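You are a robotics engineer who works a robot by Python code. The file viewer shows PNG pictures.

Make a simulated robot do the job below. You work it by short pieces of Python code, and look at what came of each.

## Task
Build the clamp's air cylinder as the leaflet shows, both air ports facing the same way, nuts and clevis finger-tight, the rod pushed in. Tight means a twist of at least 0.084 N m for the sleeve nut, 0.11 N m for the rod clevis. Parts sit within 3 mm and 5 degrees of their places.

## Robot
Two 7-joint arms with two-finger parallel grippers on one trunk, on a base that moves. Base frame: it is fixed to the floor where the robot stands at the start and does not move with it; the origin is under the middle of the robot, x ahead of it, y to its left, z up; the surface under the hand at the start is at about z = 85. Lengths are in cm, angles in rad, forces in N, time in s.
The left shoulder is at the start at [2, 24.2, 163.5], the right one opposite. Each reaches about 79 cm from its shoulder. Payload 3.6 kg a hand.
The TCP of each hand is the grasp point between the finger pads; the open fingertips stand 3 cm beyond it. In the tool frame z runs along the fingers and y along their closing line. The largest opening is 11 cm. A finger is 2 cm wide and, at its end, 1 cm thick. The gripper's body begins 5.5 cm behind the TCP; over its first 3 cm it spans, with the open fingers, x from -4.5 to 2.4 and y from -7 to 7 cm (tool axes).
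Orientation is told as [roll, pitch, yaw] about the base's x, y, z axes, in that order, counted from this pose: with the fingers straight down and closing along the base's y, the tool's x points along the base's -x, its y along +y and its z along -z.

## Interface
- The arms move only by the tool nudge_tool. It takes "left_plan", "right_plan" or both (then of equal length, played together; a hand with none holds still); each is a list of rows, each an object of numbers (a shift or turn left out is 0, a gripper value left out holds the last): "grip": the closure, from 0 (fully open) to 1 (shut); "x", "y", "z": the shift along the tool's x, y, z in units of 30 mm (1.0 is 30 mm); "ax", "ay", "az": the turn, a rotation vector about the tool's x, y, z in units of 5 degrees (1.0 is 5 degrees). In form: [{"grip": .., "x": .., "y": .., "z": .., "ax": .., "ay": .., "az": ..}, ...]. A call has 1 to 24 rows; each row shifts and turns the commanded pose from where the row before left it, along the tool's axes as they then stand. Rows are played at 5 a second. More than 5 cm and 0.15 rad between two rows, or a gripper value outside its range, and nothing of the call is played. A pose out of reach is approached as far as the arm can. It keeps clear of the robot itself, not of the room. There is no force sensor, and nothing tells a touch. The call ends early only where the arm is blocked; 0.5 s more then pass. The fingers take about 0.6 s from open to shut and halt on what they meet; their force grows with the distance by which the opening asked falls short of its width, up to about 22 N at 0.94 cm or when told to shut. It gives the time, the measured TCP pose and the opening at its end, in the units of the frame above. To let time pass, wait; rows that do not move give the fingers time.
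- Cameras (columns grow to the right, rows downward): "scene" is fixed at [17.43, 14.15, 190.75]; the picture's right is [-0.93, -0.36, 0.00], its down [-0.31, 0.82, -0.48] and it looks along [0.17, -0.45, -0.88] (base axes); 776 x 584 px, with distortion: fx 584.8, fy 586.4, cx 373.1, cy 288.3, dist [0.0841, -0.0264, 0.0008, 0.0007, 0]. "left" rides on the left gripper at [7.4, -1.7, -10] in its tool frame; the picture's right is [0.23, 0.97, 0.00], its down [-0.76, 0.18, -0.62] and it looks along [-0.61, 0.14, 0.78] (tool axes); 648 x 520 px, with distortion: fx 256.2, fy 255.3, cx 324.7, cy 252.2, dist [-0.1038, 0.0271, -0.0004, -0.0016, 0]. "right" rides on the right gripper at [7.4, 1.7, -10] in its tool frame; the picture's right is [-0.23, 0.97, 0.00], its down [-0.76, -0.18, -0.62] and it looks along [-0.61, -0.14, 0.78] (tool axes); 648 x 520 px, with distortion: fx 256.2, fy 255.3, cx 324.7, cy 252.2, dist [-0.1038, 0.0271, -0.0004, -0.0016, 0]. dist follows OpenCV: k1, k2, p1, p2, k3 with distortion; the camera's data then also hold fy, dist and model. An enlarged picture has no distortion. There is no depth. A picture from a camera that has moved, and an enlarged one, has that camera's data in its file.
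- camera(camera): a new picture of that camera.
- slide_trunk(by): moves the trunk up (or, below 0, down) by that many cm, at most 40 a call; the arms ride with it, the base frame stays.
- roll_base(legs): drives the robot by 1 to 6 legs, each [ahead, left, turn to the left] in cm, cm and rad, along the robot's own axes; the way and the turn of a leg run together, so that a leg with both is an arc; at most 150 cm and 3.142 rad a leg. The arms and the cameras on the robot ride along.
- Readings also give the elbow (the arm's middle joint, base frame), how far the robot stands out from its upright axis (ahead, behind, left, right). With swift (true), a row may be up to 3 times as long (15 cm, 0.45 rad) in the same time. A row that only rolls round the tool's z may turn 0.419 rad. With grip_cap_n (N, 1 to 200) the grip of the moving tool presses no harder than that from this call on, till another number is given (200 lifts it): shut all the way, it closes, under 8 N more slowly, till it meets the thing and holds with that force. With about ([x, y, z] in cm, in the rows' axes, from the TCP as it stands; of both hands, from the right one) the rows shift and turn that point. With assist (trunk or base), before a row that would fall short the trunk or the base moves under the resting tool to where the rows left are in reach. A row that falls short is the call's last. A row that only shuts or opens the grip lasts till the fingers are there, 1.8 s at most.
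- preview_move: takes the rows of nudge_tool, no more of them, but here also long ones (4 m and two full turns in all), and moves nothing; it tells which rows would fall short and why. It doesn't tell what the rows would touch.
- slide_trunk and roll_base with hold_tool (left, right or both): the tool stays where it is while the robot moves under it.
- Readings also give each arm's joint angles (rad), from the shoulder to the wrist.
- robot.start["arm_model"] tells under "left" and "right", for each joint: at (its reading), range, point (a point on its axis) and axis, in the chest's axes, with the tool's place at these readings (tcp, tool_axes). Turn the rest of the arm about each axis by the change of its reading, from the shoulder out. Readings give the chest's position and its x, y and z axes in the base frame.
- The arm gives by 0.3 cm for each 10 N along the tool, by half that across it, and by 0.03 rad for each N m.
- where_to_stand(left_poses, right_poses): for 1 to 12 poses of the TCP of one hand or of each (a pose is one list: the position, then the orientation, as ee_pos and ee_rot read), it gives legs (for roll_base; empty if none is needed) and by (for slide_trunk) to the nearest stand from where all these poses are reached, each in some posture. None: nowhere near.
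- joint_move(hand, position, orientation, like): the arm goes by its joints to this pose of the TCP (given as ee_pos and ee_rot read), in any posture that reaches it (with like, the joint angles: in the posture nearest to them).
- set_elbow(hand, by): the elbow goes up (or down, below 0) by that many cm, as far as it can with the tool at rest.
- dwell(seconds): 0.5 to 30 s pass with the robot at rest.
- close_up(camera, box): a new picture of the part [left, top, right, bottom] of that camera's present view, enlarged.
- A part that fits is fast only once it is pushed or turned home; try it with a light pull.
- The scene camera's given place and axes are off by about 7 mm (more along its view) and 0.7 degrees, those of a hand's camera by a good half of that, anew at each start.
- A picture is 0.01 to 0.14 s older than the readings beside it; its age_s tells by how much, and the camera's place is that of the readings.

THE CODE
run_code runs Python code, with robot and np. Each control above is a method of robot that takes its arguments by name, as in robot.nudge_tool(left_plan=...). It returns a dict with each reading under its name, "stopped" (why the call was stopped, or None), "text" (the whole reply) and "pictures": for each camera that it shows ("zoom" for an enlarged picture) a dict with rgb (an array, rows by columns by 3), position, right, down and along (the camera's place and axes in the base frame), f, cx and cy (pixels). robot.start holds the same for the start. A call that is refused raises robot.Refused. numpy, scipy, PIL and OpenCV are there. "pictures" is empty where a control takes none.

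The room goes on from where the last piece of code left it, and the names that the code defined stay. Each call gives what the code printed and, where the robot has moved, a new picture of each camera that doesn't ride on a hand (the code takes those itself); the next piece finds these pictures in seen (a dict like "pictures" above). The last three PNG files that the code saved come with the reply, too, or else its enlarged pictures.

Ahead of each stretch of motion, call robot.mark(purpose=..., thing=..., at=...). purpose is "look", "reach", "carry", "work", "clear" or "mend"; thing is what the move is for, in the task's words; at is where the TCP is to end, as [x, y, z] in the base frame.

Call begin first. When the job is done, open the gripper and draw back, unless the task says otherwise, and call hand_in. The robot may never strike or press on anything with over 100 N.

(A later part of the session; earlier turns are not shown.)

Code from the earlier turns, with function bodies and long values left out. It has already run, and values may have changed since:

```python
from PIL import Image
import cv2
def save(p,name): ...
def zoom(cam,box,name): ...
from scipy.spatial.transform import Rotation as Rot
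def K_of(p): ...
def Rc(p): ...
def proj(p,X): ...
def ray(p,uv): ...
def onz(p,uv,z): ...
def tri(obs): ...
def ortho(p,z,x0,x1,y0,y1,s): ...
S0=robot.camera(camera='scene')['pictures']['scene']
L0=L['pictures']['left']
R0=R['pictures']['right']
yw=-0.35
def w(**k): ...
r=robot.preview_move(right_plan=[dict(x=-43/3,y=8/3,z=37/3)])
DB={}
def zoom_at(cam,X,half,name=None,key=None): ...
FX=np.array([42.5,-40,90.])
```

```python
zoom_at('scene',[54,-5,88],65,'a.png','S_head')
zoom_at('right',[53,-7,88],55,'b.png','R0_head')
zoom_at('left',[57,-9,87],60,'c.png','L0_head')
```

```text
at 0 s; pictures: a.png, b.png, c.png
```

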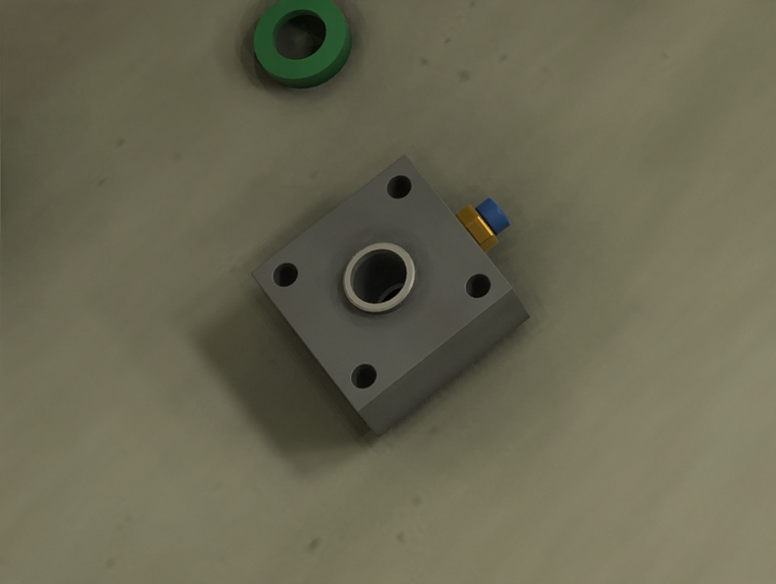

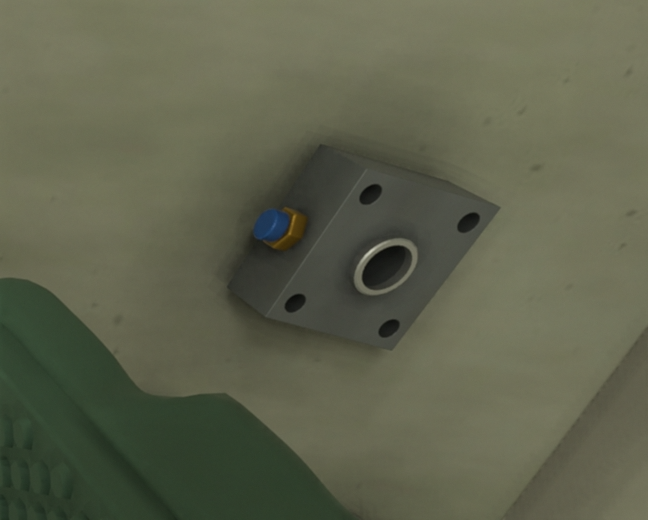

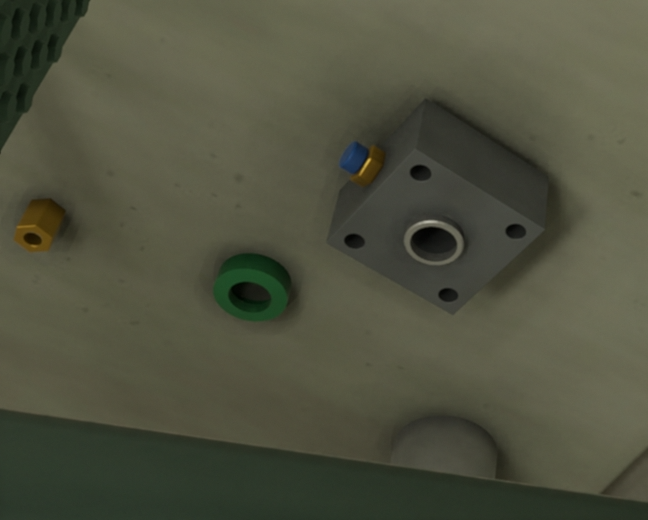

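```python
zoom_at('scene',[70,-3,89],65,'a.png','S_barrel')
zoom_at('scene',[49,-22,91],65,'b.png','S_rod')
zoom_at('scene',[78,-29,85],65,'c.png','S_ringL')
```

```text
at 0 s; pictures: a.png, b.png, c.png
```

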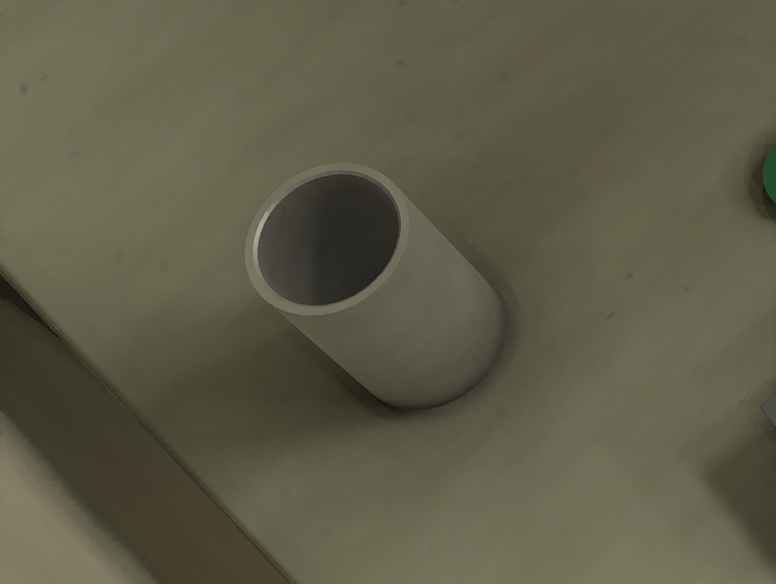

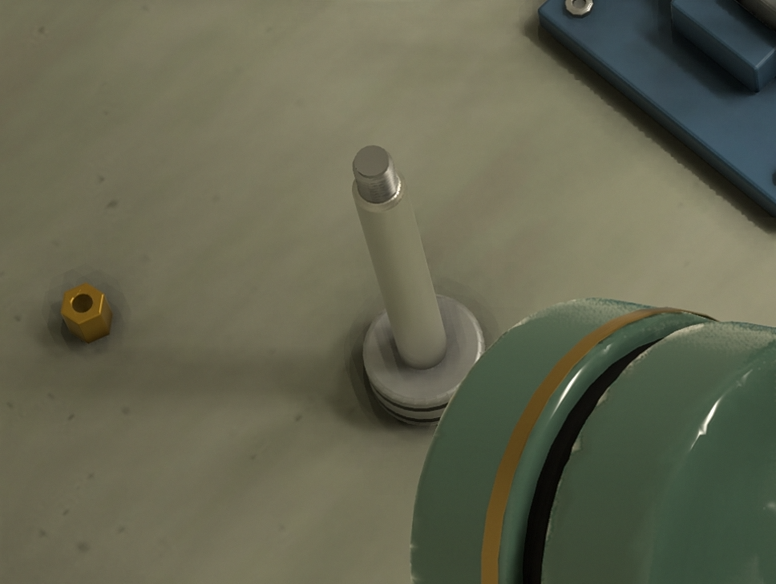

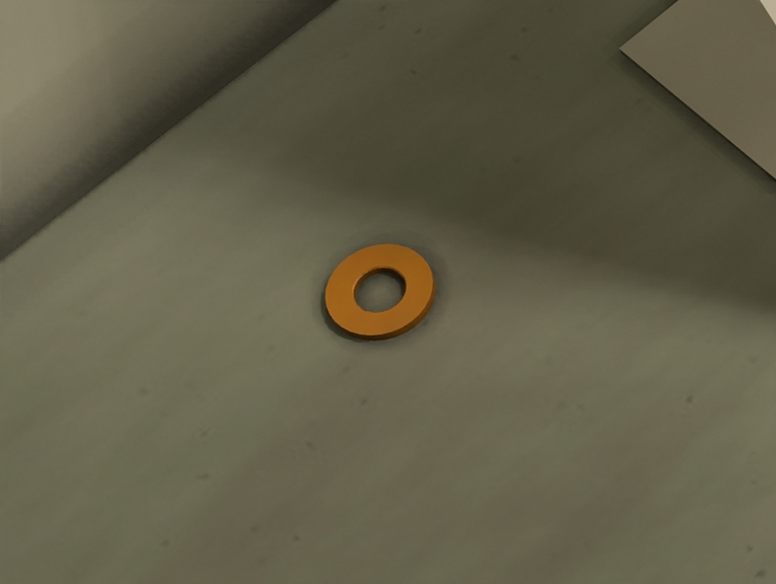

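```python
zoom_at('scene',[36,-59,85],65,'a.png','S_ringR')
zoom_at('scene',[17,-81,86],65,'b.png','S_nut4')
zoom_at('right',[35,-59,85],54,'c.png','R0_ringR')
```

```text
at 0 s; pictures: a.png, b.png, c.png
```

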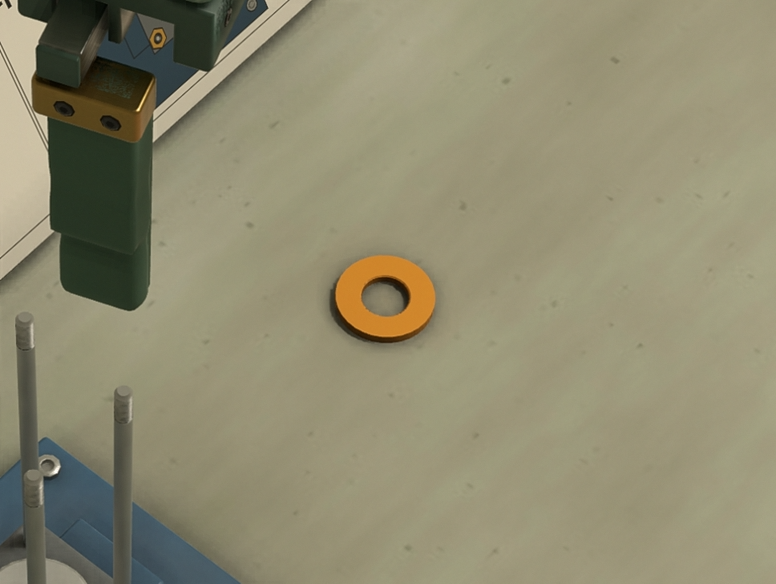

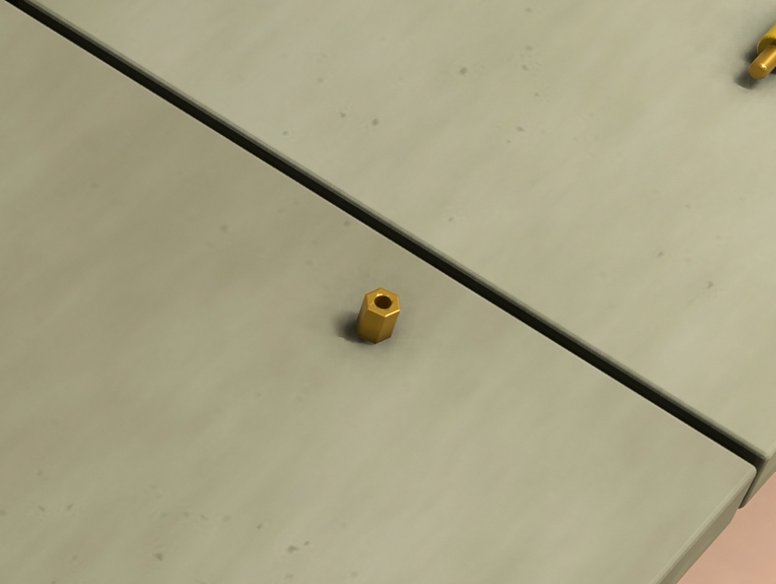

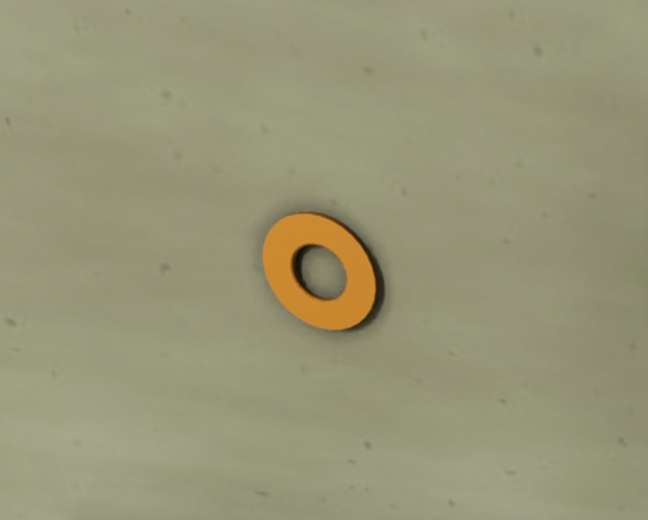

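```python
from scipy.optimize import least_squares
OBS=[]
def add(key,**pts):
    for n,uv in pts.items():
        OBS[:]=[o for o in OBS if not(o[0]==key and o[1]==n)]
        OBS.append((key,n,np.array(uv,float)))
DB['R0']=dict(R0,cam='right'); DB['L0']=dict(L0,cam='left'); DB['S0']=dict(S0,cam='scene')
add('S_fix',tFL=(293,126),tFR=(382,45),tNR=(479,117),tNL=(391,200),bFL=(177,402),bFR=(405,190),bNR=(609,347),bNL=(384,569),spig=(393.5,328))
add('R0_fix',tNR=(250,268),tNL=(411,288),tFR=(241,416),tFL=(389,434),bNR=(176,8),bNL=(521,55),bFR=(167,293),bFL=(471,330),spig=(332,206))
add('L0_fix',bNL=(537,182),bFL=(508,372),bFR=(173,223),spig=(283,230))
add('S_head',hFR=(399,186.5),hNR=(478,285.5),hNL=(363.5,376),hFL=(285.5,274.5),boss=(379.5,277),green=(299.5,34))
add('R0_head',hNR=(371,194),hNL=(468.5,222),hFL=(389,328.5),hFR=(295,303),boss=(386,267))
add('L0_head',hNR=(420,172.5),hNL=(515.5,231.5),hFL=(448,295),hFR=(354,241),boss=(434,242.5),green=(251,296.5),nut1=(32,239))
add('S_rod',nut1=(82,302))
add('S_ringR',ringR=(385.5,296)); add('R0_ringR',ringR=(319,272))
add('S_ringL',ringL=(379,289.5)); add('R0',ringL=(391,271.3))
add('S_nut4',nut4=(383,301.5)); add('R0',nut4=(23.5,54.3))
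CAL={'scene':np.zeros(6),'left':np.zeros(6),'right':np.zeros(6)}
def corr(p,c=None,extra=None):
    c=CAL[p['cam']] if c is None else c
    R=Rc(p); u,_,vt=np.linalg.svd(R); R=u@vt
    pos=np.array(p['position'])+R.T@c[3:]
    R=Rot.from_rotvec(c[:3]).as_matrix()@R
    if extra is not None:
        pos=pos+extra[3:]; R=R@Rot.from_rotvec(extra[:3]).as_matrix()
    q=dict(p); q.update(position=pos,right=R[0],down=R[1],along=R[2]); return q
LM={}
def posekey(p): return (p['cam'],)+tuple(np.round(np.r_[p['position'],p['along']],4))
GROUPZ=[['tFL','tFR','tNR','tNL'],['bFL','bFR','bNR','bNL'],['hFL','hFR','hNR','hNL'],['ringL','ringR'],['nut1','nut2','nut3','nut4']]
EXTRA={}
def bundle(verbose=True,cons=None):
    names=sorted({o[1] for o in OBS})
    for n in names:
        if n not in LM:
            ob=[(corr(DB[k]),uv) for k,m,uv in OBS if m==n]
            LM[n]=tri(ob)[0] if len(ob)>1 else onz(*ob[0],87)
    pks=sorted({posekey(DB[o[0]]) for o in OBS if DB[o[0]]['cam']!='scene'})
    cams=['scene','left','right']
    x0=np.r_[np.concatenate([CAL[c] for c in cams]),np.concatenate([LM[n] for n in names]),np.zeros(6*len(pks))]
    keys=sorted({o[0] for o in OBS}); byk={k:[o for o in OBS if o[0]==k] for k in keys}
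    def un(x):
        C={c:x[6*i:6*i+6] for i,c in enumerate(cams)}
        P={n:x[18+3*i:21+3*i] for i,n in enumerate(names)}
        o=18+3*len(names); E={k:x[o+6*i:o+6*i+6] for i,k in enumerate(pks)}
        return C,P,E
    def f(x,rep=False):
        C,P,E=un(x); r=[]
        for k in keys:
            p=DB[k]; q=corr(p,C[p['cam']],E.get(posekey(p)))
            e=proj(q,[P[o[1]] for o in byk[k]])-np.array([o[2] for o in byk[k]])
            sig=0.5 if 'dist' in p else 0.9
            r.append(e.ravel()/sig)
            if rep: print(k,' '.join('%s(%.1f,%.1f)'%(o[1],*d) for o,d in zip(byk[k],e) if np.abs(d).max()>1.5),'rms %.2f'%np.sqrt((e**2).mean()))
        r.append(C['scene']/np.r_[[0.008]*3,0.45,0.45,0.8])
        for c in cams[1:]: r.append(C[c]/np.r_[[0.005]*3,0.25,0.25,0.4])
        for k in pks: r.append(E[k]/np.r_[[0.0012]*3,[0.03]*3])
        for g in GROUPZ:
            z=np.array([P[n][2] for n in g if n in P])
            if len(z)>1: r.append((z-z.mean())/0.01)
        tc=np.mean([P[n] for n in GROUPZ[0]],0); bc=np.mean([P[n] for n in GROUPZ[1]],0)
        r.append((tc-P['spig'])[:2]/0.02); r.append((bc-P['spig'])[:2]/0.02)
        for g in GROUPZ[:3]:
            a,b,c,d=[P[n][:2] for n in g]
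            r.append((a+c-b-d)/0.01); r.append([(np.linalg.norm(a-c)-np.linalg.norm(b-d))/0.01])
        if cons: r+=cons(P,C)
        return np.concatenate(r)
    s=least_squares(f,x0,loss='soft_l1',f_scale=2,x_scale='jac')
    C,P,E=un(s.x); CAL.update(C); LM.update(P); EXTRA.update(E)
    if verbose:
        f(s.x,True); cov=np.linalg.pinv(s.jac.T@s.jac); sd=np.sqrt(np.diag(cov))
        for i,c in enumerate(cams): print(c,np.round(CAL[c],4),'sd',np.round(sd[6*i:6*i+6],3))
        for i,n in enumerate(names): print(n,np.round(P[n],2),np.round(sd[18+3*i:21+3*i],2))
bundle()
```

```text
L0_fix  rms 0.41
L0_head  rms 0.28
R0  rms 0.30
R0_fix  rms 0.54
R0_head  rms 0.22
R0_ringR  rms 0.29
S_fix  rms 0.42
S_head  rms 0.27
S_nut4  rms 0.36
S_ringL  rms 0.11
S_ringR  rms 0.39
S_rod  rms 0.13
scene [-0.0013 -0.0114  0.0043 -0.0957  0.0374 -0.3513] sd [0.003 0.002 0.003 0.277 0.291 0.602]
left [ 0.0004 -0.0029 -0.0013 -0.0858 -0.0924 -0.3686] sd [0.003 0.003 0.003 0.212 0.201 0.304]
right [-0.0025 -0.001  -0.0032  0.1076  0.0268  0.3018] sd [0.002 0.003 0.003 0.222 0.194 0.303]
bFL [ 47.4  -35.79  87.44] [0.34 0.25 0.52]
bFR [ 43.3  -46.65  87.44] [0.32 0.32 0.52]
bNL [ 38.39 -32.39  87.44] [0.28 0.23 0.52]
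bNR [ 34.29 -43.26  87.44] [0.28 0.29 0.52]
boss [52.66 -5.38 89.84] [0.37 0.25 0.51]
green [ 59.61 -11.92  87.06] [0.42 0.24 0.55]
hFL [55.4  -4.52 89.51] [0.39 0.25 0.51]
hFR [53.53 -8.11 89.51] [0.37 0.24 0.51]
hNL [51.81 -2.66 89.51] [0.36 0.26 0.51]
hNR [49.95 -6.25 89.51] [0.35 0.24 0.51]
nut1 [ 57.81 -19.79  87.69] [0.41 0.22 0.54]
nut4 [ 15.89 -80.04  87.69] [0.32 0.6  0.54]
ringL [ 76.33 -28.83  86.16] [0.56 0.28 0.57]
ringR [ 34.79 -58.66  86.16] [0.3  0.41 0.57]
spig [ 40.82 -39.53  90.55] [0.3  0.27 0.5 ]
tFL [ 43.42 -38.35 103.08] [0.31 0.26 0.41]
tFR [ 42.   -42.14 103.08] [0.31 0.28 0.41]
tNL [ 39.64 -36.94 103.08] [0.29 0.25 0.41]
tNR [ 38.23 -40.73 103.08] [0.29 0.27 0.41]
at 0 s; pictures: none, as the robot has not moved
```

```python
from scipy.ndimage import map_coordinates, gaussian_filter
def circ(c,r,a,n=(0,0,1)):
    n=np.array(n,float); n/=np.linalg.norm(n)
    e1=np.cross([0,1,0],n); e1/=np.linalg.norm(e1); e2=np.cross(n,e1)
    return np.array(c)+r*(np.cos(a)[:,None]*e1+np.sin(a)[:,None]*e2)
def edges(p,uv,nrm,w=6,sig=1.0):
    im=gaussian_filter(p['rgb'].astype(float),(sig,sig,0))
    t=np.arange(-w,w+.01,0.25); P=uv[:,None,:]+t[None,:,None]*nrm[:,None,:]
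    v=np.stack([map_coordinates(im[...,k],[P[...,1],P[...,0]],order=1,mode='nearest') for k in range(3)],-1)
    g=np.linalg.norm(np.gradient(v,0.25,axis=1),axis=-1); g=gaussian_filter(g,(0,2))
    i=g.argmax(1); H,W=im.shape[:2]; q=uv+t[i][:,None]*nrm
    ok=(i>0)&(i<len(t)-1)&(q[:,0]>2)&(q[:,0]<W-3)&(q[:,1]>2)&(q[:,1]<H-3)
    return q,g.max(1)*ok
def fitcirc(p,c,r,arcs=((0,360),),w=6,fix='z',gmin=1.5,n=(0,0,1)):
    a=np.radians(np.concatenate([np.arange(s,e,3.) for s,e in arcs])); c=np.array(c,float)
    for ww in (w,max(2.5,w/2),2.5):
        uv=proj(p,circ(c,r,a,n)); tg=proj(p,circ(c,r,a+1e-3,n))-uv; tg/=np.linalg.norm(tg,axis=1)[:,None]; nr=np.c_[tg[:,1],-tg[:,0]]
        q,g=edges(p,uv,nr,ww); ok=g>gmin
        def un(x):
            if fix=='z': return np.r_[x[:2],c[2]],x[2]
            if fix=='r': return x[:3],r
            if fix=='zr': return np.r_[x[:2],c[2]],r
        f=lambda x:(((proj(p,circ(*un(x),a,n))-q)*nr).sum(1))[ok]
        x0={'z':np.r_[c[:2],r],'r':c,'zr':c[:2]}[fix]
        s=least_squares(f,x0,loss='cauchy',f_scale=0.7); c,r=un(s.x)
    return c,r,float(np.median(np.abs(s.fun))),int(ok.sum())
def draw(p,curves,name,pts=(),scale=1):
    im=cv2.resize(p['rgb'],None,fx=scale,fy=scale,interpolation=cv2.INTER_CUBIC).copy()
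    cols=[(255,0,0),(0,255,255),(255,255,0),(255,0,255),(0,255,0),(80,120,255)]
    for i,X in enumerate(curves):
        uv=(proj(p,X)+.5)*scale-.5
        for u in uv:
            if np.abs(u).max()<5000: cv2.circle(im,(int(round(u[0])),int(round(u[1]))),0,cols[i%6],-1)
    for X in pts:
        u=(proj(p,X)[0]+.5)*scale-.5; cv2.drawMarker(im,(int(round(u[0])),int(round(u[1]))),(255,0,0),cv2.MARKER_CROSS,9,1)
    Image.fromarray(im).save(name)
A=np.radians(np.arange(0,360,4.))
def cp(key): return corr(DB[key],None,EXTRA.get(posekey(DB[key])))
for k in ('S_ringR','R0_ringR'):
    print(k,fitcirc(cp(k),LM['ringR'],1.9),fitcirc(cp(k),LM['ringR'],0.88))
print('spig',fitcirc(cp('R0_fix'),LM['spig'],2.0),fitcirc(cp('S_fix'),LM['spig'],1.9))
print('green',fitcirc(cp('L0_head'),LM['green'],0.85),fitcirc(cp('S_head'),LM['green'],0.85),fitcirc(cp('S_head'),LM['green'],1.5))
print('boss',fitcirc(cp('S_head'),LM['boss'],1.1,w=3),fitcirc(cp('S_head'),LM['boss'],0.9,w=3),'hole',fitcirc(cp('S_head'),LM['hFL'],0.37,w=3))
p=cp('S_barrel'); ZT=85.75
cb=onz(p,(425,333),ZT); print(cb)
for z in np.arange(92,98,1.): print(z,onz(p,(327.5,239),z))
p=cp('S_rod')
for z in np.arange(100,106,1.): print(z,onz(p,(372,161),z))
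for z in (87.,87.5,88,88.5): print('piston',z,onz(p,(421.5,345),z))
```

```text
S_ringR (array([ 34.79821243, -58.68050651,  86.15697348]), np.float64(1.8210242175328255), 0.0021896386546267294, 120) (array([ 34.77856694, -58.65737125,  86.15697348]), np.float64(0.8935269359503732), 0.01325527916042082, 120)
R0_ringR (array([ 34.81993418, -58.66284169,  86.15697348]), np.float64(1.8284050700585825), 0.005483744955742808, 120) (array([ 34.80178165, -58.65278693,  86.15697348]), np.float64(0.8935731899329502), 0.017073760224420316, 120)
spig (array([ 40.81640001, -39.52631013,  90.55308444]), np.float64(1.916895120808546), 0.24018048526650287, 109) (array([ 40.81338068, -39.47670088,  90.55308444]), np.float64(1.9164177102744262), 0.15793038272179538, 106)
green (array([ 59.62842271, -11.94655264,  87.06159955]), np.float64(0.8165997827727656), 0.05155507588142487, 120) (array([ 59.64007201, -11.92821028,  87.06159955]), np.float64(0.8261547343158936), 0.033350348021245764, 117) (array([ 59.59830305, -11.90185892,  87.06159955]), np.float64(1.4236140343461083), 0.011454246011635433, 92)
boss (array([52.67225563, -5.37981138, 89.84326369]), np.float64(1.032544882544724), 0.023272749341180406, 120) (array([52.71027323, -5.39316274, 89.84326369]), np.float64(0.8177206616912962), 0.008784541954208712, 120) hole (array([55.3989061 , -4.52174313, 89.5068188 ]), np.float64(0.35562392223511685), 0.006656152947984561, 120)
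[68.52367047 -3.25947859 85.75      ]
92.0 [69.67061731 -3.67034198 92.        ]
93.0 [69.14332047 -3.48815557 93.        ]
94.0 [68.61602362 -3.30596916 94.        ]
95.0 [68.08872678 -3.12378274 95.        ]
96.0 [67.56142994 -2.94159633 96.        ]
97.0 [67.03413309 -2.75940992 97.        ]
100.0 [ 47.25104964 -22.71341764 100.        ]
101.0 [ 46.92367907 -22.30604808 101.        ]
102.0 [ 46.5963085  -21.89867852 102.        ]
103.0 [ 46.26893793 -21.49130895 103.        ]
104.0 [ 45.94156736 -21.08393939 104.        ]
105.0 [ 45.61419679 -20.67656983 105.        ]
piston 87.0 [ 47.2174746  -22.57823775  87.        ]
piston 87.5 [ 47.07440356 -22.40065355  87.5       ]
piston 88 [ 46.93133252 -22.22306935  88.        ]
piston 88.5 [ 46.78826148 -22.04548515  88.5       ]
at 0 s; pictures: none, as the robot has not moved
```

```python
def edges(p,uv,nrm,w=6,sig=1.0):
    im=gaussian_filter(p['rgb'].astype(float),(sig,sig,0))
    t=np.arange(-w,w+.01,0.25); P=uv[:,None,:]+t[None,:,None]*nrm[:,None,:]
    v=np.stack([map_coordinates(im[...,k],[P[...,1],P[...,0]],order=1,mode='nearest') for k in range(3)],-1)
    g=np.linalg.norm(np.gradient(v,0.25,axis=1),axis=-1); g=gaussian_filter(g,(0,2.5))
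    i=g.argmax(1); j=np.clip(i,1,len(t)-2); k=np.arange(len(i))
    d=(g[k,j-1]-g[k,j+1])/(2*(g[k,j-1]-2*g[k,j]+g[k,j+1])-1e-9); tt=t[j]+0.25*np.clip(d,-1,1)
    H,W=im.shape[:2]; q=uv+tt[:,None]*nrm
    ok=(i>0)&(i<len(t)-1)&(q[:,0]>2)&(q[:,0]<W-3)&(q[:,1]>2)&(q[:,1]<H-3)
    return q,g.max(1)*ok
p=cp('S_barrel')
for z in (94,94.3,94.6):
    c=onz(p,(327.5,239),z); ci=fitcirc(p,c,2.03,w=4); co=fitcirc(p,c,2.3,w=3,arcs=((-100,100),)); print(z,ci,co)
cb=fitcirc(p,[68.5,-3.26,ZT],2.28,arcs=((110,220),),fix='zr'); print(cb)
draw(p,[circ(ci[0],ci[1],A),circ(ci[0],co[1],A),circ(cb[0],cb[1],A)],'a.png')
YW=np.radians(-20.6); U=np.array([np.cos(YW),np.sin(YW),0]); V=np.array([-np.sin(YW),np.cos(YW),0]); Z=np.array([0,0,1.])
def uvz(X): X=np.array(X); return np.round([X@U,X@V,X[2]],2)
def W_(u,v,z): return u*U+v*V+z*Z
s=cp('S0'); r0=cp('R0'); l0=cp('L0')
for n,uv in dict(frontR=(586,197),frontL=(249,581),front=(400,411),backL=(18,340),leafBL=(276,284),leafBR=(407,165),leafBack=(213,235)).items(): print(n,uvz(onz(s,uv,ZT)))
X,e=tri([(s,(196.5,160.5)),(l0,(31,407))]); print('leaf TL',uvz(X),e)
for z in (105,110,115): print(uvz(onz(s,(196.5,160.5),z)))
print('leg',uvz(onz(s,(290,563),0)),uvz(onz(s,(481,347),0)),'wall',uvz(onz(l0,(368,133),0)),uvz(onz(l0,(462,5),0)))
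for n in ('spig','ringL','ringR','boss','green','nut1','nut4'): print(n,uvz(LM[n]))
print('nut2',uvz(onz(l0,(270,147),87.7)),onz(l0,(270,147),87.7),'nut3',uvz(onz(r0,(124,186),87.7)),onz(r0,(124,186),87.7))
```

```text
94 (array([68.60223923, -3.31340162, 94.        ]), np.float64(1.9870128110138763), 0.13267239795615673, 109) (array([68.65804547, -3.32680794, 94.        ]), np.float64(2.303785315399653), 0.06141819947085158, 67)
94.3 (array([68.44409267, -3.25872286, 94.3       ]), np.float64(1.9808700042920342), 0.1326722473993356, 109) (array([68.49972649, -3.2720876 , 94.3       ]), np.float64(2.296663113684605), 0.06141383055586836, 67)
94.6 (array([68.28594605, -3.20404414, 94.6       ]), np.float64(1.9747272268281582), 0.13267375897065287, 109) (array([68.34140752, -3.21736725, 94.6       ]), np.float64(2.2895409060095266), 0.06141274419463794, 67)
(array([68.42508261, -3.10288026, 85.75      ]), 2.28, 0.6181559312132922, 27)
frontR [ 28.69 -74.15  85.75]
frontL [28.66 27.66 85.75]
front [28.15 -9.01 85.75]
backL [91.85 28.28 85.75]
leafBL [ 64.41 -12.49  85.75]
leafBR [ 64.51 -54.78  85.75]
leafBack [ 83.08 -11.97  85.75]
leaf TL [ 78.73 -12.39 112.21] [0.024551482240334405, 0.024551482240333895]
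[ 84.9  -15.35 105.  ]
[ 80.62 -13.32 110.  ]
[ 76.34 -11.29 115.  ]
leg [37.21 23.37  0.  ] [ 35.34 -68.99   0.  ] wall [33.98 34.79  0.  ] [-22.61  34.58   0.  ]
spig [ 52.12 -22.64  90.55]
ringL [81.59 -0.13 86.16]
ringR [ 53.2  -42.67  86.16]
boss [51.19 13.5  89.84]
green [59.99  9.82 87.06]
nut1 [61.07  1.81 87.69]
nut4 [ 43.04 -69.33  87.69]
nut2 [34.34  1.35 87.7 ] [ 32.62274758 -10.81568835  87.7       ] nut3 [ 63.84 -61.49  87.7 ] [ 38.12385782 -80.01985462  87.7       ]
at 0 s; pictures: a.png
```

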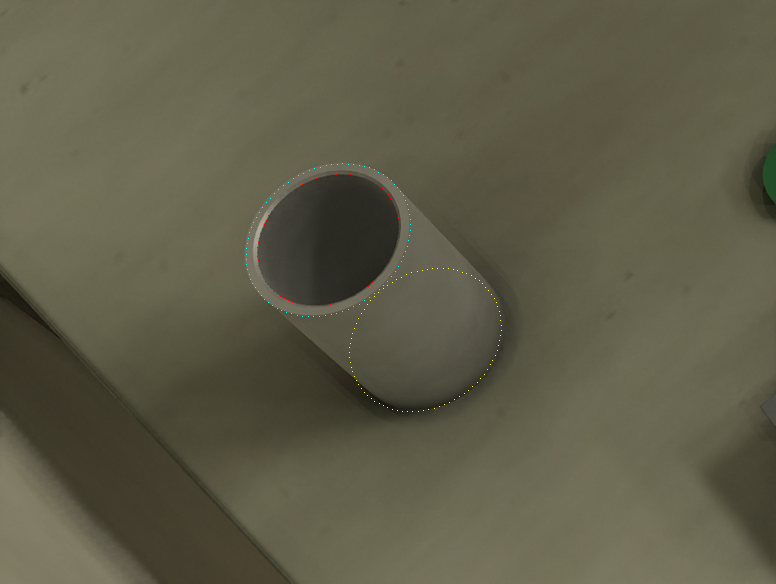

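```python
R0T=np.diag([-1.,1,-1])
def Rof(rpy): return Rot.from_euler('xyz',rpy).as_matrix()@R0T
def rpy_of(R): return Rot.from_matrix(R@R0T).as_euler('xyz')
ST=dict(robot.start)
def pose(h): return np.array(ST[h+'_ee_pos'],float),Rof(ST[h+'_ee_rot'])
def T2W(h,X):
    p,R=pose(h); return p+np.atleast_2d(X)@R.T
def seg(a,b,n=40): return np.linspace(np.array(a,float),np.array(b,float),n)
for nm,sg in (('a.png',-1),('b.png',1)):
    p=zoom_at('left',T2W('left',[0,sg*5.5,1.5])[0],54,key='L0_f%d'%sg)
    q=corr(p); y=sg*5.5
    draw(q,[T2W('left',np.r_[seg([1,y,-2],[1,y,3]),seg([1,y,3],[-1,y,3]),seg([-1,y,3],[-1,y,-2]),seg([1,y,3],[1,y+sg,3],15)])],nm,scale=1.5)
```

```text
at 0 s; pictures: a.png, b.png
```

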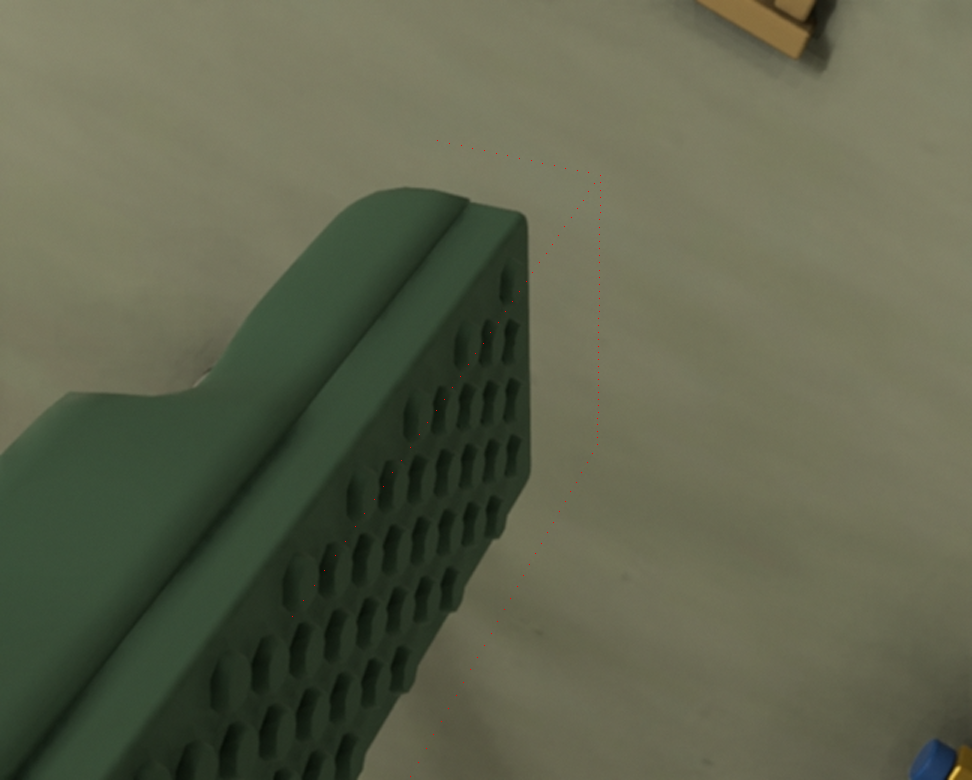

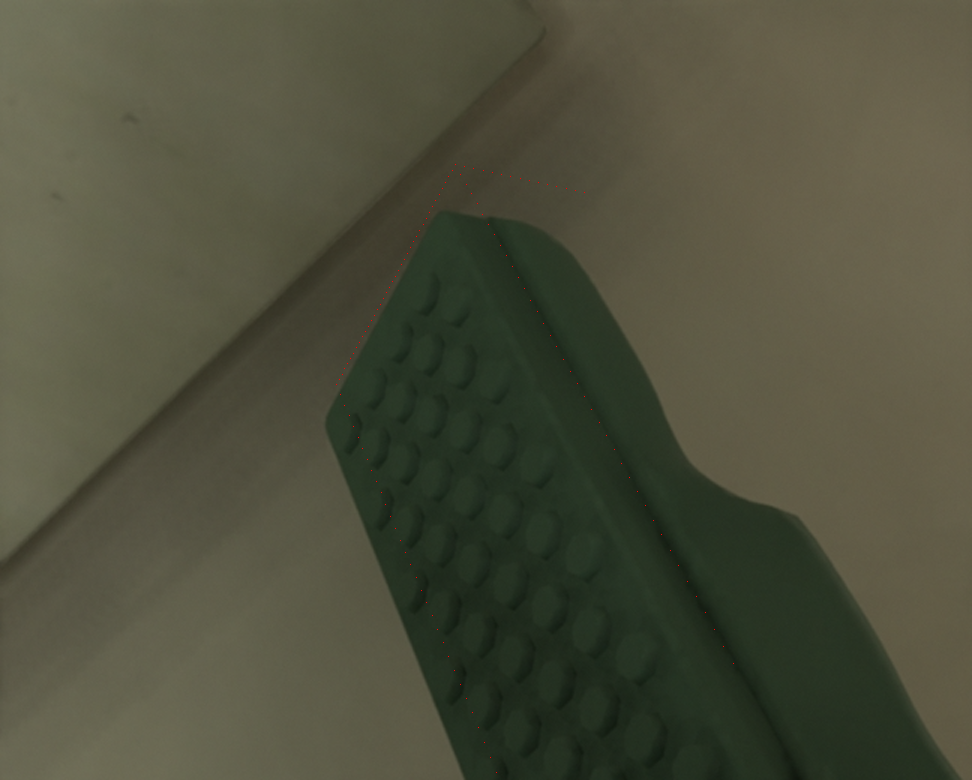

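```python
print(ST['left_ee_pos'],ST['left_ee_rot'],ST['left_gripper_width'],ST['right_ee_pos'],ST['right_ee_rot'])
for h,k in (('left','L0'),('right','R0')):
    p,R=pose(h); print(R.T@(DB[k]['position']-p),Rc(DB[k])@R)
for nm,sg in (('a.png',-1),('b.png',1)):
    p=zoom_at('right',T2W('right',[0,sg*5.5,1.5])[0],54,key='R0_f%d'%sg)
    q=corr(p); y=sg*5.5
    draw(q,[T2W('right',np.r_[seg([1,y,-2],[1,y,3]),seg([1,y,3],[-1,y,3]),seg([-1,y,3],[-1,y,-2]),seg([1,y,3],[1,y+sg,3],15)])],nm,scale=1.5)
```

```text
[28.25, -3.8, 114.67] [-0.001, -0.001, -0.002] 11.0 [35.23, -37.04, 125.27] [0.001, -0.002, -0.001]
[ 7.27647178 -1.78457286 -9.99550189] [[ 2.28248832e-01  9.73546137e-01  1.98205916e-04]
 [-7.62065096e-01  1.78801115e-01 -6.22217358e-01]
 [-6.05836283e-01  1.41896455e-01  7.82864723e-01]]
[  7.31142169   1.58275307 -10.08306529] [[-0.22812603  0.97362767  0.00142988]
 [-0.7629231  -0.17781695 -0.62155353]
 [-0.60487648 -0.14277707  0.78336893]]
at 0 s; pictures: a.png, b.png
```

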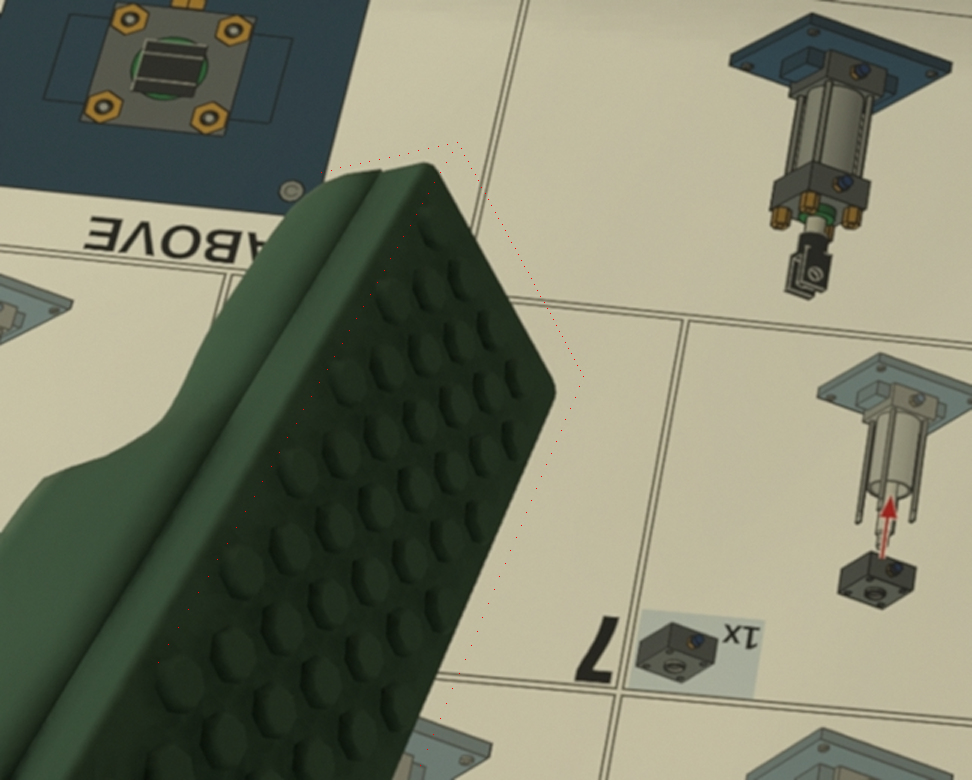

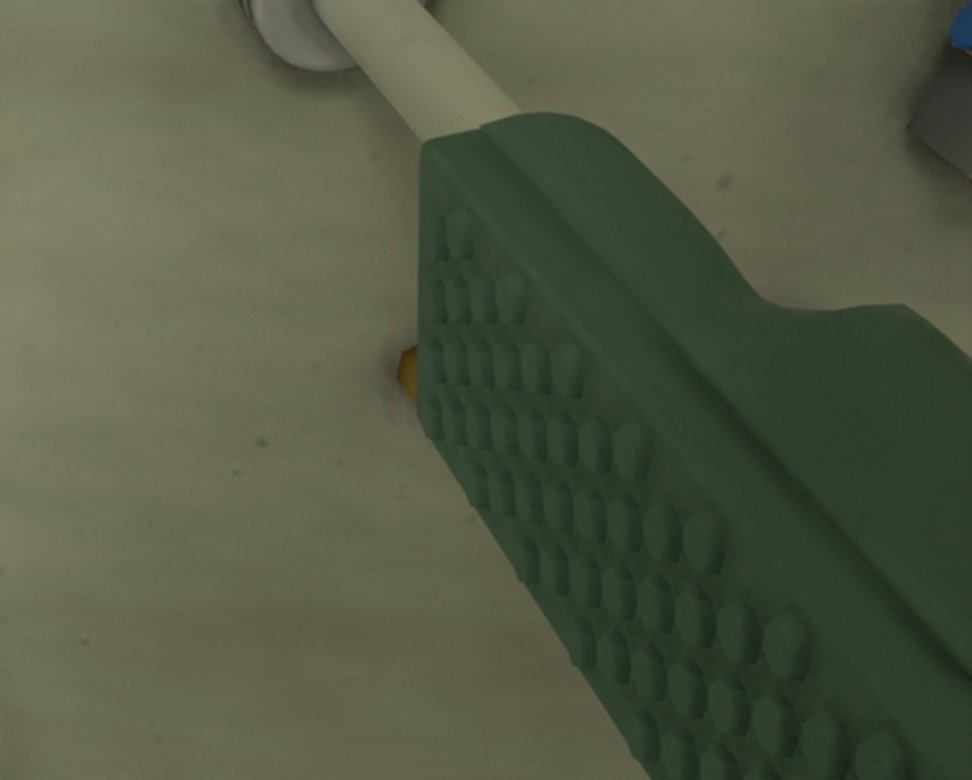

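```python
def upd(r,show=True):
    for k,v in r.items():
        if k not in('pictures','text'): ST[k]=v
    if r.get('stopped'): print('STOPPED',r['stopped'])
    if show:
        for h in ('left','right'):
            print(h,'uvz',uvz(ST[h+'_ee_pos']),'rpy(deg, table)',np.round(np.degrees(ST[h+'_ee_rot'])+[0,0,20.6],2),'w',ST[h+'_gripper_width'],'elbow',uvz(ST[h+'_elbow']),'q',np.round(ST[h+'_joint angles'],2))
        print('t',ST['t'],'base',ST['robot x, y, heading'],'chest',uvz(ST['chest position']))
    return r
BAR=np.array([68.55,-3.28,94.2])
robot.mark(purpose='reach',thing='barrel',at=[68.55,-3.28,94.2])
r=upd(robot.roll_base(legs=[[5.3,-21.4,-0.36]]))
print(r['text'])
```

```text
left uvz [ 37.34 -23.83 114.65] rpy(deg, table) [-0.06 -0.06  0.09] w 11.0 elbow [ 20.29  -0.9  134.04] q [ 0.24 -0.07 -0.94  1.46  0.84 -2.05  1.64]
right uvz [ 44.19 -57.07 125.27] rpy(deg, table) [ 0.    0.   -0.03] w 10.96 elbow [ 18.68 -70.39 148.17] q [ 0.33  1.05 -0.64  1.86  1.59 -1.8   1.13]
t 2.2 base [1.22, -21.97, -0.361] chest [  8.84 -19.93 163.48]
t: 2.2
left_ee_pos: [26.57, -35.44, 114.65]
left_ee_rot: [-0.001, -0.001, -0.358]
left_gripper_width: 11.0
left_joint angles: [0.243, -0.073, -0.944, 1.464, 0.843, -2.047, 1.641]
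left_elbow: [18.68, -7.98, 134.04]
right_ee_pos: [21.28, -68.97, 125.27]
right_ee_rot: [0.0, 0.0, -0.36]
right_gripper_width: 10.96
right_joint angles: [0.333, 1.049, -0.642, 1.864, 1.588, -1.798, 1.131]
right_elbow: [-7.28, -72.46, 148.17]
trunk travel left (down, up): [-74.8, 1.5]
robot x, y, heading: [1.22, -21.97, -0.361]
stands out: [40.9, 31.8, 30.5, 57.9]
chest position: [1.26, -21.77, 163.48]
chest axes: [[0.9359, -0.3522, 0.0004], [0.3522, 0.9359, -0.0014], [0.0001, 0.0015, 1.0]]
at 2 s; pictures: scene
```

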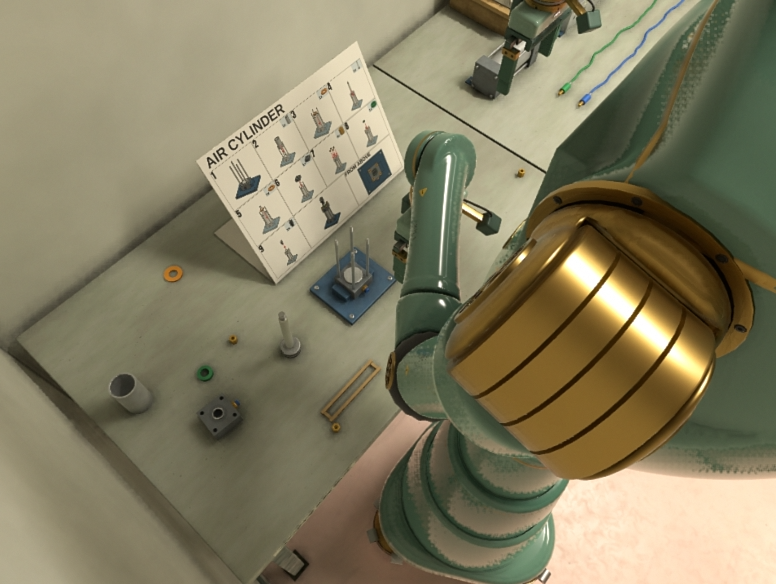

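```python
def shot(cam,key=None,name=None):
    p=dict(robot.camera(camera=cam)['pictures'][cam]); p['cam']=cam
    if key: DB[key]=p
    if name: save(p,name)
    return p
z=zoom('scene',[290,35,430,200],'a.png')
shot('left','L1','b.png'); shot('right','R1','c.png'); shot('scene','S1')
for h,k in (('left','L1'),('right','R1')):
    p,R=pose(h); print(R.T@(DB[k]['position']-p),Rc(DB[k])@R)
```

```text
a.png (584, 776, 3) {'position': array([ 17.43,  14.15, 190.75]), 'right': array([-0.9346, -0.3556,  0.    ]), 'down': array([-0.3113,  0.8182, -0.4833]), 'along': array([ 0.1719, -0.4517, -0.8754]), 'f': 2113.7, 'cx': 435.1, 'cy': 901.0, 'age_s': 0.034}
[  7.53911241  -1.60658257 -10.10594264] [[ 2.25854194e-01  9.74121437e-01  4.00025457e-04]
 [-7.63363705e-01  1.77220333e-01 -6.21214478e-01]
 [-6.05234331e-01  1.40063867e-01  7.83665954e-01]]
[  7.22948102   1.77716184 -10.18      ] [[-2.29433228e-01  9.73316066e-01  9.00000000e-04]
 [-7.62146908e-01 -1.79095898e-01 -6.22200000e-01]
 [-6.05373285e-01 -1.43544232e-01  7.82900000e-01]]
at 2 s; pictures: a.png, b.png, c.png
```

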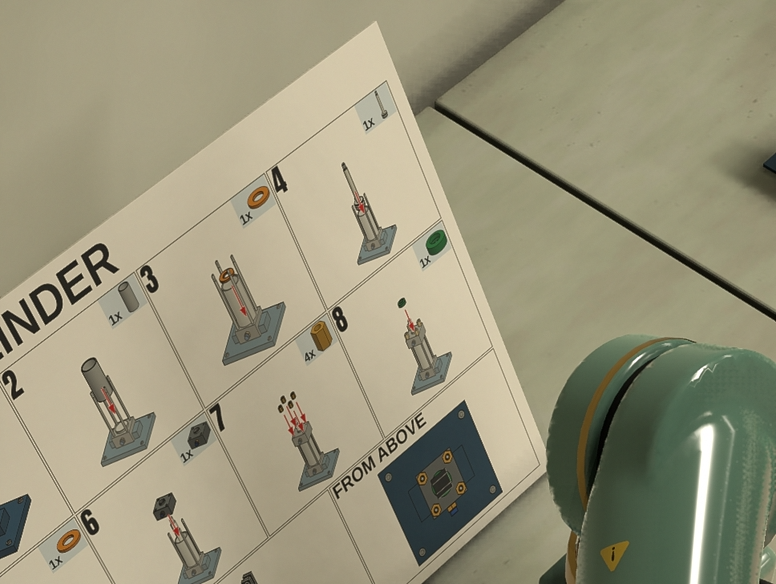

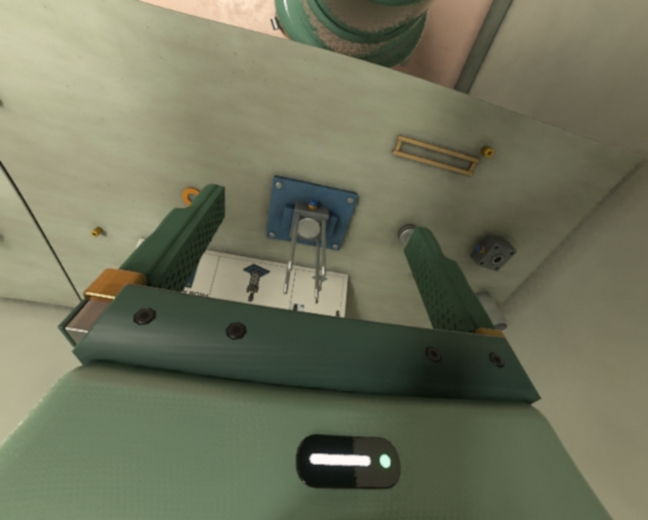

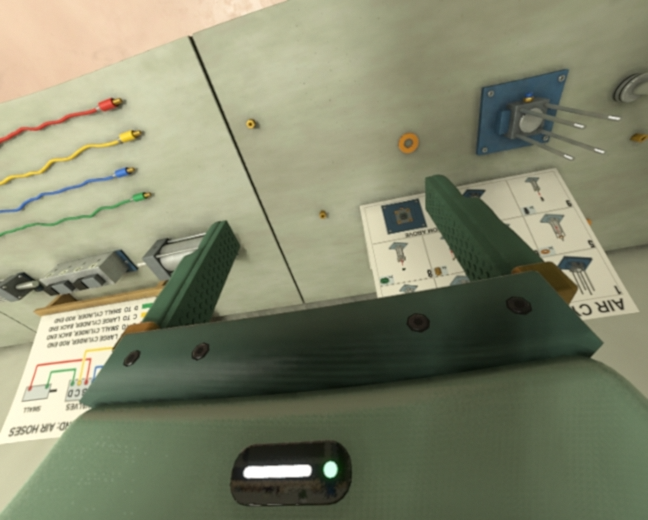

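```python
zoom_at('left',[68,-3,90],54,'a.png','L1_barrel')
zoom_at('left',[40.8,-39.5,96],80,'b.png','L1_fix')
zoom_at('right',[40.8,-39.5,96],80,'c.png','R1_fix')
```

```text
at 2 s; pictures: a.png, b.png, c.png
```

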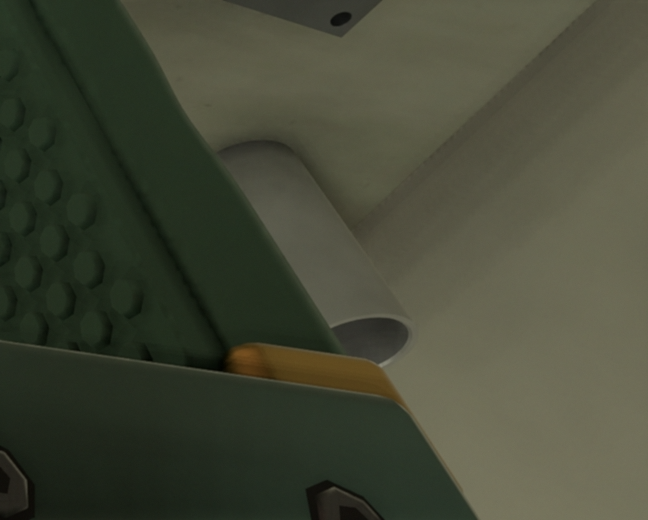

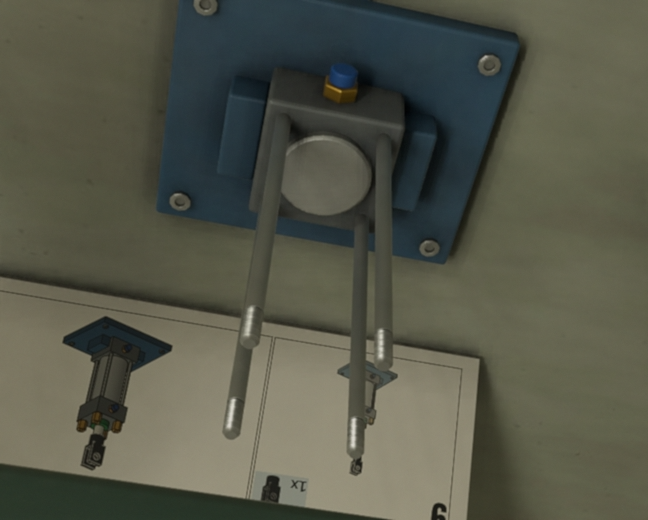

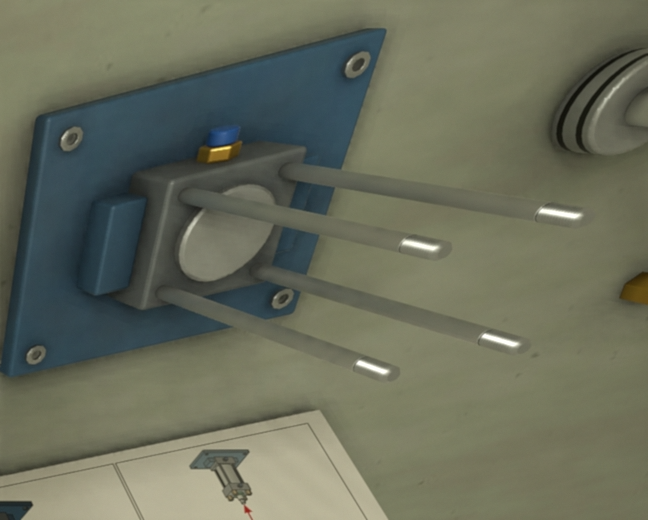

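```python
def _on(R):
    u,_,vt=np.linalg.svd(np.array(R,float)); return u@vt
MOUNT={'left':(np.array([7.38,-1.72,-10.04]),_on([[0.228,0.9737,0],[-0.7626,0.1785,-0.6218],[-0.6054,0.1418,0.7832]])),
       'right':(np.array([7.38,1.72,-10.04]),_on([[-0.228,0.9737,0],[-0.7626,-0.1785,-0.6218],[-0.6054,-0.1418,0.7832]]))}
def toolcam(p,c=None):
    h=p['cam']; q=dict(p); m,Rm=MOUNT[h]; q.update(position=m,right=Rm[0],down=Rm[1],along=Rm[2]); return corr(q,c)
def tool_of(p,ex=True):
    m,Rm=MOUNT[p['cam']]; q=corr(p,np.zeros(6),EXTRA.get(posekey(p)) if ex else None); R=Rc(q).T@Rm; return q['position']-R@m,R
FOBS=[('L0_f-1',1,-1,11,(526,213)),('L0_f-1',-1,-1,11,(531,478)),('L0_f1',1,1,11,(440,210)),('L0_f1',-1,1,11,(325,424)),
      ('R0_f-1',1,-1,11,(431,161)),('R0_f-1',-1,-1,11,(558,392)),('R0_f1',1,1,11,(421,144)),('R0_f1',-1,1,11,(417,416))]
FOBS=[(k,sx,sy,w,(np.array(uv)+.5)/1.5-.5) for k,sx,sy,w,uv in FOBS]
LM['fing']=np.array([0.97,0.12,2.95])
SIGX=np.r_[[0.0015]*3,[0.07]*3]
def bundle(verbose=True,cons=None,show=None):
    names=sorted({o[1] for o in OBS}|{'fing'})
    for n in names:
        if n not in LM:
            ob=[(cp(k),uv) for k,m,uv in OBS if m==n]
            LM[n]=tri(ob)[0] if len(ob)>1 else onz(*ob[0],87)
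    pks=sorted({posekey(DB[o[0]]) for o in OBS if DB[o[0]]['cam']!='scene'})
    cams=['scene','left','right']
    x0=np.r_[np.concatenate([CAL[c] for c in cams]),np.concatenate([LM[n] for n in names]),np.concatenate([EXTRA.get(k,np.zeros(6)) for k in pks])]
    keys=sorted({o[0] for o in OBS}); byk={k:[o for o in OBS if o[0]==k] for k in keys}; pk={k:posekey(DB[k]) for k in keys}
    def un(x):
        C={c:x[6*i:6*i+6] for i,c in enumerate(cams)}
        P={n:x[18+3*i:21+3*i] for i,n in enumerate(names)}
        o=18+3*len(names); E={k:x[o+6*i:o+6*i+6] for i,k in enumerate(pks)}
        return C,P,E
    def f(x,rep=False):
        C,P,E=un(x); r=[]
        for k in keys:
            p=DB[k]; q=corr(p,C[p['cam']],E.get(pk[k]))
            e=proj(q,[P[o[1]] for o in byk[k]])-np.array([o[2] for o in byk[k]])
            r.append(e.ravel()/(0.5 if 'dist' in p else 0.9))
            if rep and np.abs(e).max()>1.5: print(k,' '.join('%s(%.1f,%.1f)'%(o[1],*d) for o,d in zip(byk[k],e) if np.abs(d).max()>1.5),'rms %.2f'%np.sqrt((e**2).mean()))
        fg=P['fing']; ee=[]
        for k,sx,sy,w,uv in FOBS:
            p=DB[k]; e=proj(toolcam(p,C[p['cam']]),[sx*fg[0],sy*(w/2+fg[1]),fg[2]])[0]-uv; r.append(e/2.0); ee.append(e)
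        if rep: print('finger res',np.round(ee,1).tolist())
        r.append((fg-[0.97,0.1,2.97])/[0.05,0.1,0.08])
        r.append(C['scene']/np.r_[[0.008]*3,0.45,0.45,0.8])
        for c in cams[1:]: r.append(C[c]/np.r_[[0.005]*3,0.25,0.25,0.4])
        for k in pks: r.append(E[k]/SIGX)
        for g in GROUPZ:
            z=np.array([P[n][2] for n in g if n in P])
            if len(z)>1: r.append((z-z.mean())/0.01)
        tc=np.mean([P[n] for n in GROUPZ[0]],0); bc=np.mean([P[n] for n in GROUPZ[1]],0)
        r.append((tc-P['spig'])[:2]/0.02); r.append((bc-P['spig'])[:2]/0.02)
        for g in GROUPZ[:3]:
            a,b,c,d=[P[n][:2] for n in g]
            r.append((a+c-b-d)/0.01); r.append([(np.linalg.norm(a-c)-np.linalg.norm(b-d))/0.01])
        if cons: r+=cons(P,C)
        return np.concatenate(r)
    s=least_squares(f,x0,loss='soft_l1',f_scale=2,x_scale='jac',max_nfev=25)
    C,P,E=un(s.x); CAL.update(C); LM.update(P); EXTRA.update(E)
    if verbose:
        f(s.x,True); cov=np.linalg.pinv(s.jac.T@s.jac); sd=np.sqrt(np.diag(cov))
        for i,c in enumerate(cams): print(c,np.round(CAL[c],4),'sd',np.round(sd[6*i:6*i+6],3))
        e=np.array(list(E.values())); print('extra rms',np.round(np.sqrt((e**2).mean(0)),4))
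        for i,n in enumerate(names):
            if show is None or n in show: print(n,uvz(P[n]) if n!='fing' else np.round(P[n],2),np.round(sd[18+3*i:21+3*i],2))
add('L1_fix',bNR=(205.5,4.5),bNL=(489.5,65),bFR=(180,202),bFL=(429.5,248),spig=(325,175.5))
add('R1_fix',bNR=(71.5,138.5),bNL=(357.5,65),bFR=(36,354.5),bFL=(282.5,298))
add('L1_barrel',hFL=(341,18.5))
zoom_at('right',LM['nut4'],54,'a.png','R1_nut4'); zoom_at('right',(LM['ringR']+[38.1,-80,87.7])/2+[0,0,0],75,'b.png','R1_ring'); zoom_at('left',[32.6,-10.8,87.7],54,'c.png','L1_nut2')
bundle()
```

```text
R0_fix bNR(-0.2,-1.6) rms 0.52
finger res [[0.6, 0.9], [-0.5, -0.7], [0.5, -0.3], [-0.4, -0.7], [0.0, 0.6], [-0.3, -0.7], [-0.1, -1.0], [0.2, 1.9]]
scene [-6.000e-04 -1.200e-02  4.300e-03 -2.253e-01  1.086e-01 -9.989e-01] sd [0.002 0.002 0.002 0.209 0.256 0.238]
left [ 0.0024 -0.0029 -0.0015  0.0946 -0.3431 -0.1452] sd [0.003 0.002 0.001 0.035 0.064 0.194]
right [-3.300e-03 -1.000e-04 -3.100e-03 -8.500e-03  5.850e-02  4.584e-01] sd [0.002 0.002 0.001 0.03  0.06  0.187]
extra rms [0.0003 0.0007 0.0005 0.0311 0.0321 0.0292]
bFL [ 57.24 -16.86  86.74] [0.16 0.07 0.25]
bFR [ 57.22 -28.61  86.74] [0.15 0.08 0.25]
bNL [ 47.49 -16.85  86.74] [0.14 0.06 0.25]
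bNR [ 47.48 -28.6   86.74] [0.13 0.07 0.25]
boss [51.42 13.8  89.16] [0.18 0.1  0.26]
fing [0.98 0.12 2.95] [0.01 0.07 0.08]
green [60.3  10.08 86.38] [0.2  0.09 0.29]
hFL [53.7  15.58 88.82] [0.18 0.1  0.26]
hFR [53.21 11.52 88.82] [0.18 0.09 0.26]
hNL [49.64 16.06 88.82] [0.18 0.1  0.26]
hNR [49.15 12.01 88.82] [0.17 0.09 0.26]
nut1 [61.39  1.98 87.03] [0.2  0.09 0.28]
nut4 [ 43.13 -69.95  87.03] [0.15 0.22 0.28]
ringL [8.216e+01 1.000e-02 8.541e+01] [0.26 0.12 0.32]
ringR [ 53.44 -43.02  85.41] [0.14 0.15 0.32]
spig [ 52.34 -22.74  89.88] [0.14 0.07 0.25]
tFL [ 54.37 -20.7  102.59] [0.15 0.07 0.23]
tFR [ 54.38 -24.79 102.59] [0.14 0.07 0.23]
tNL [ 50.31 -20.71 102.59] [0.14 0.06 0.23]
tNR [ 50.31 -24.79 102.59] [0.13 0.07 0.23]
at 2 s; pictures: a.png, b.png, c.png
```

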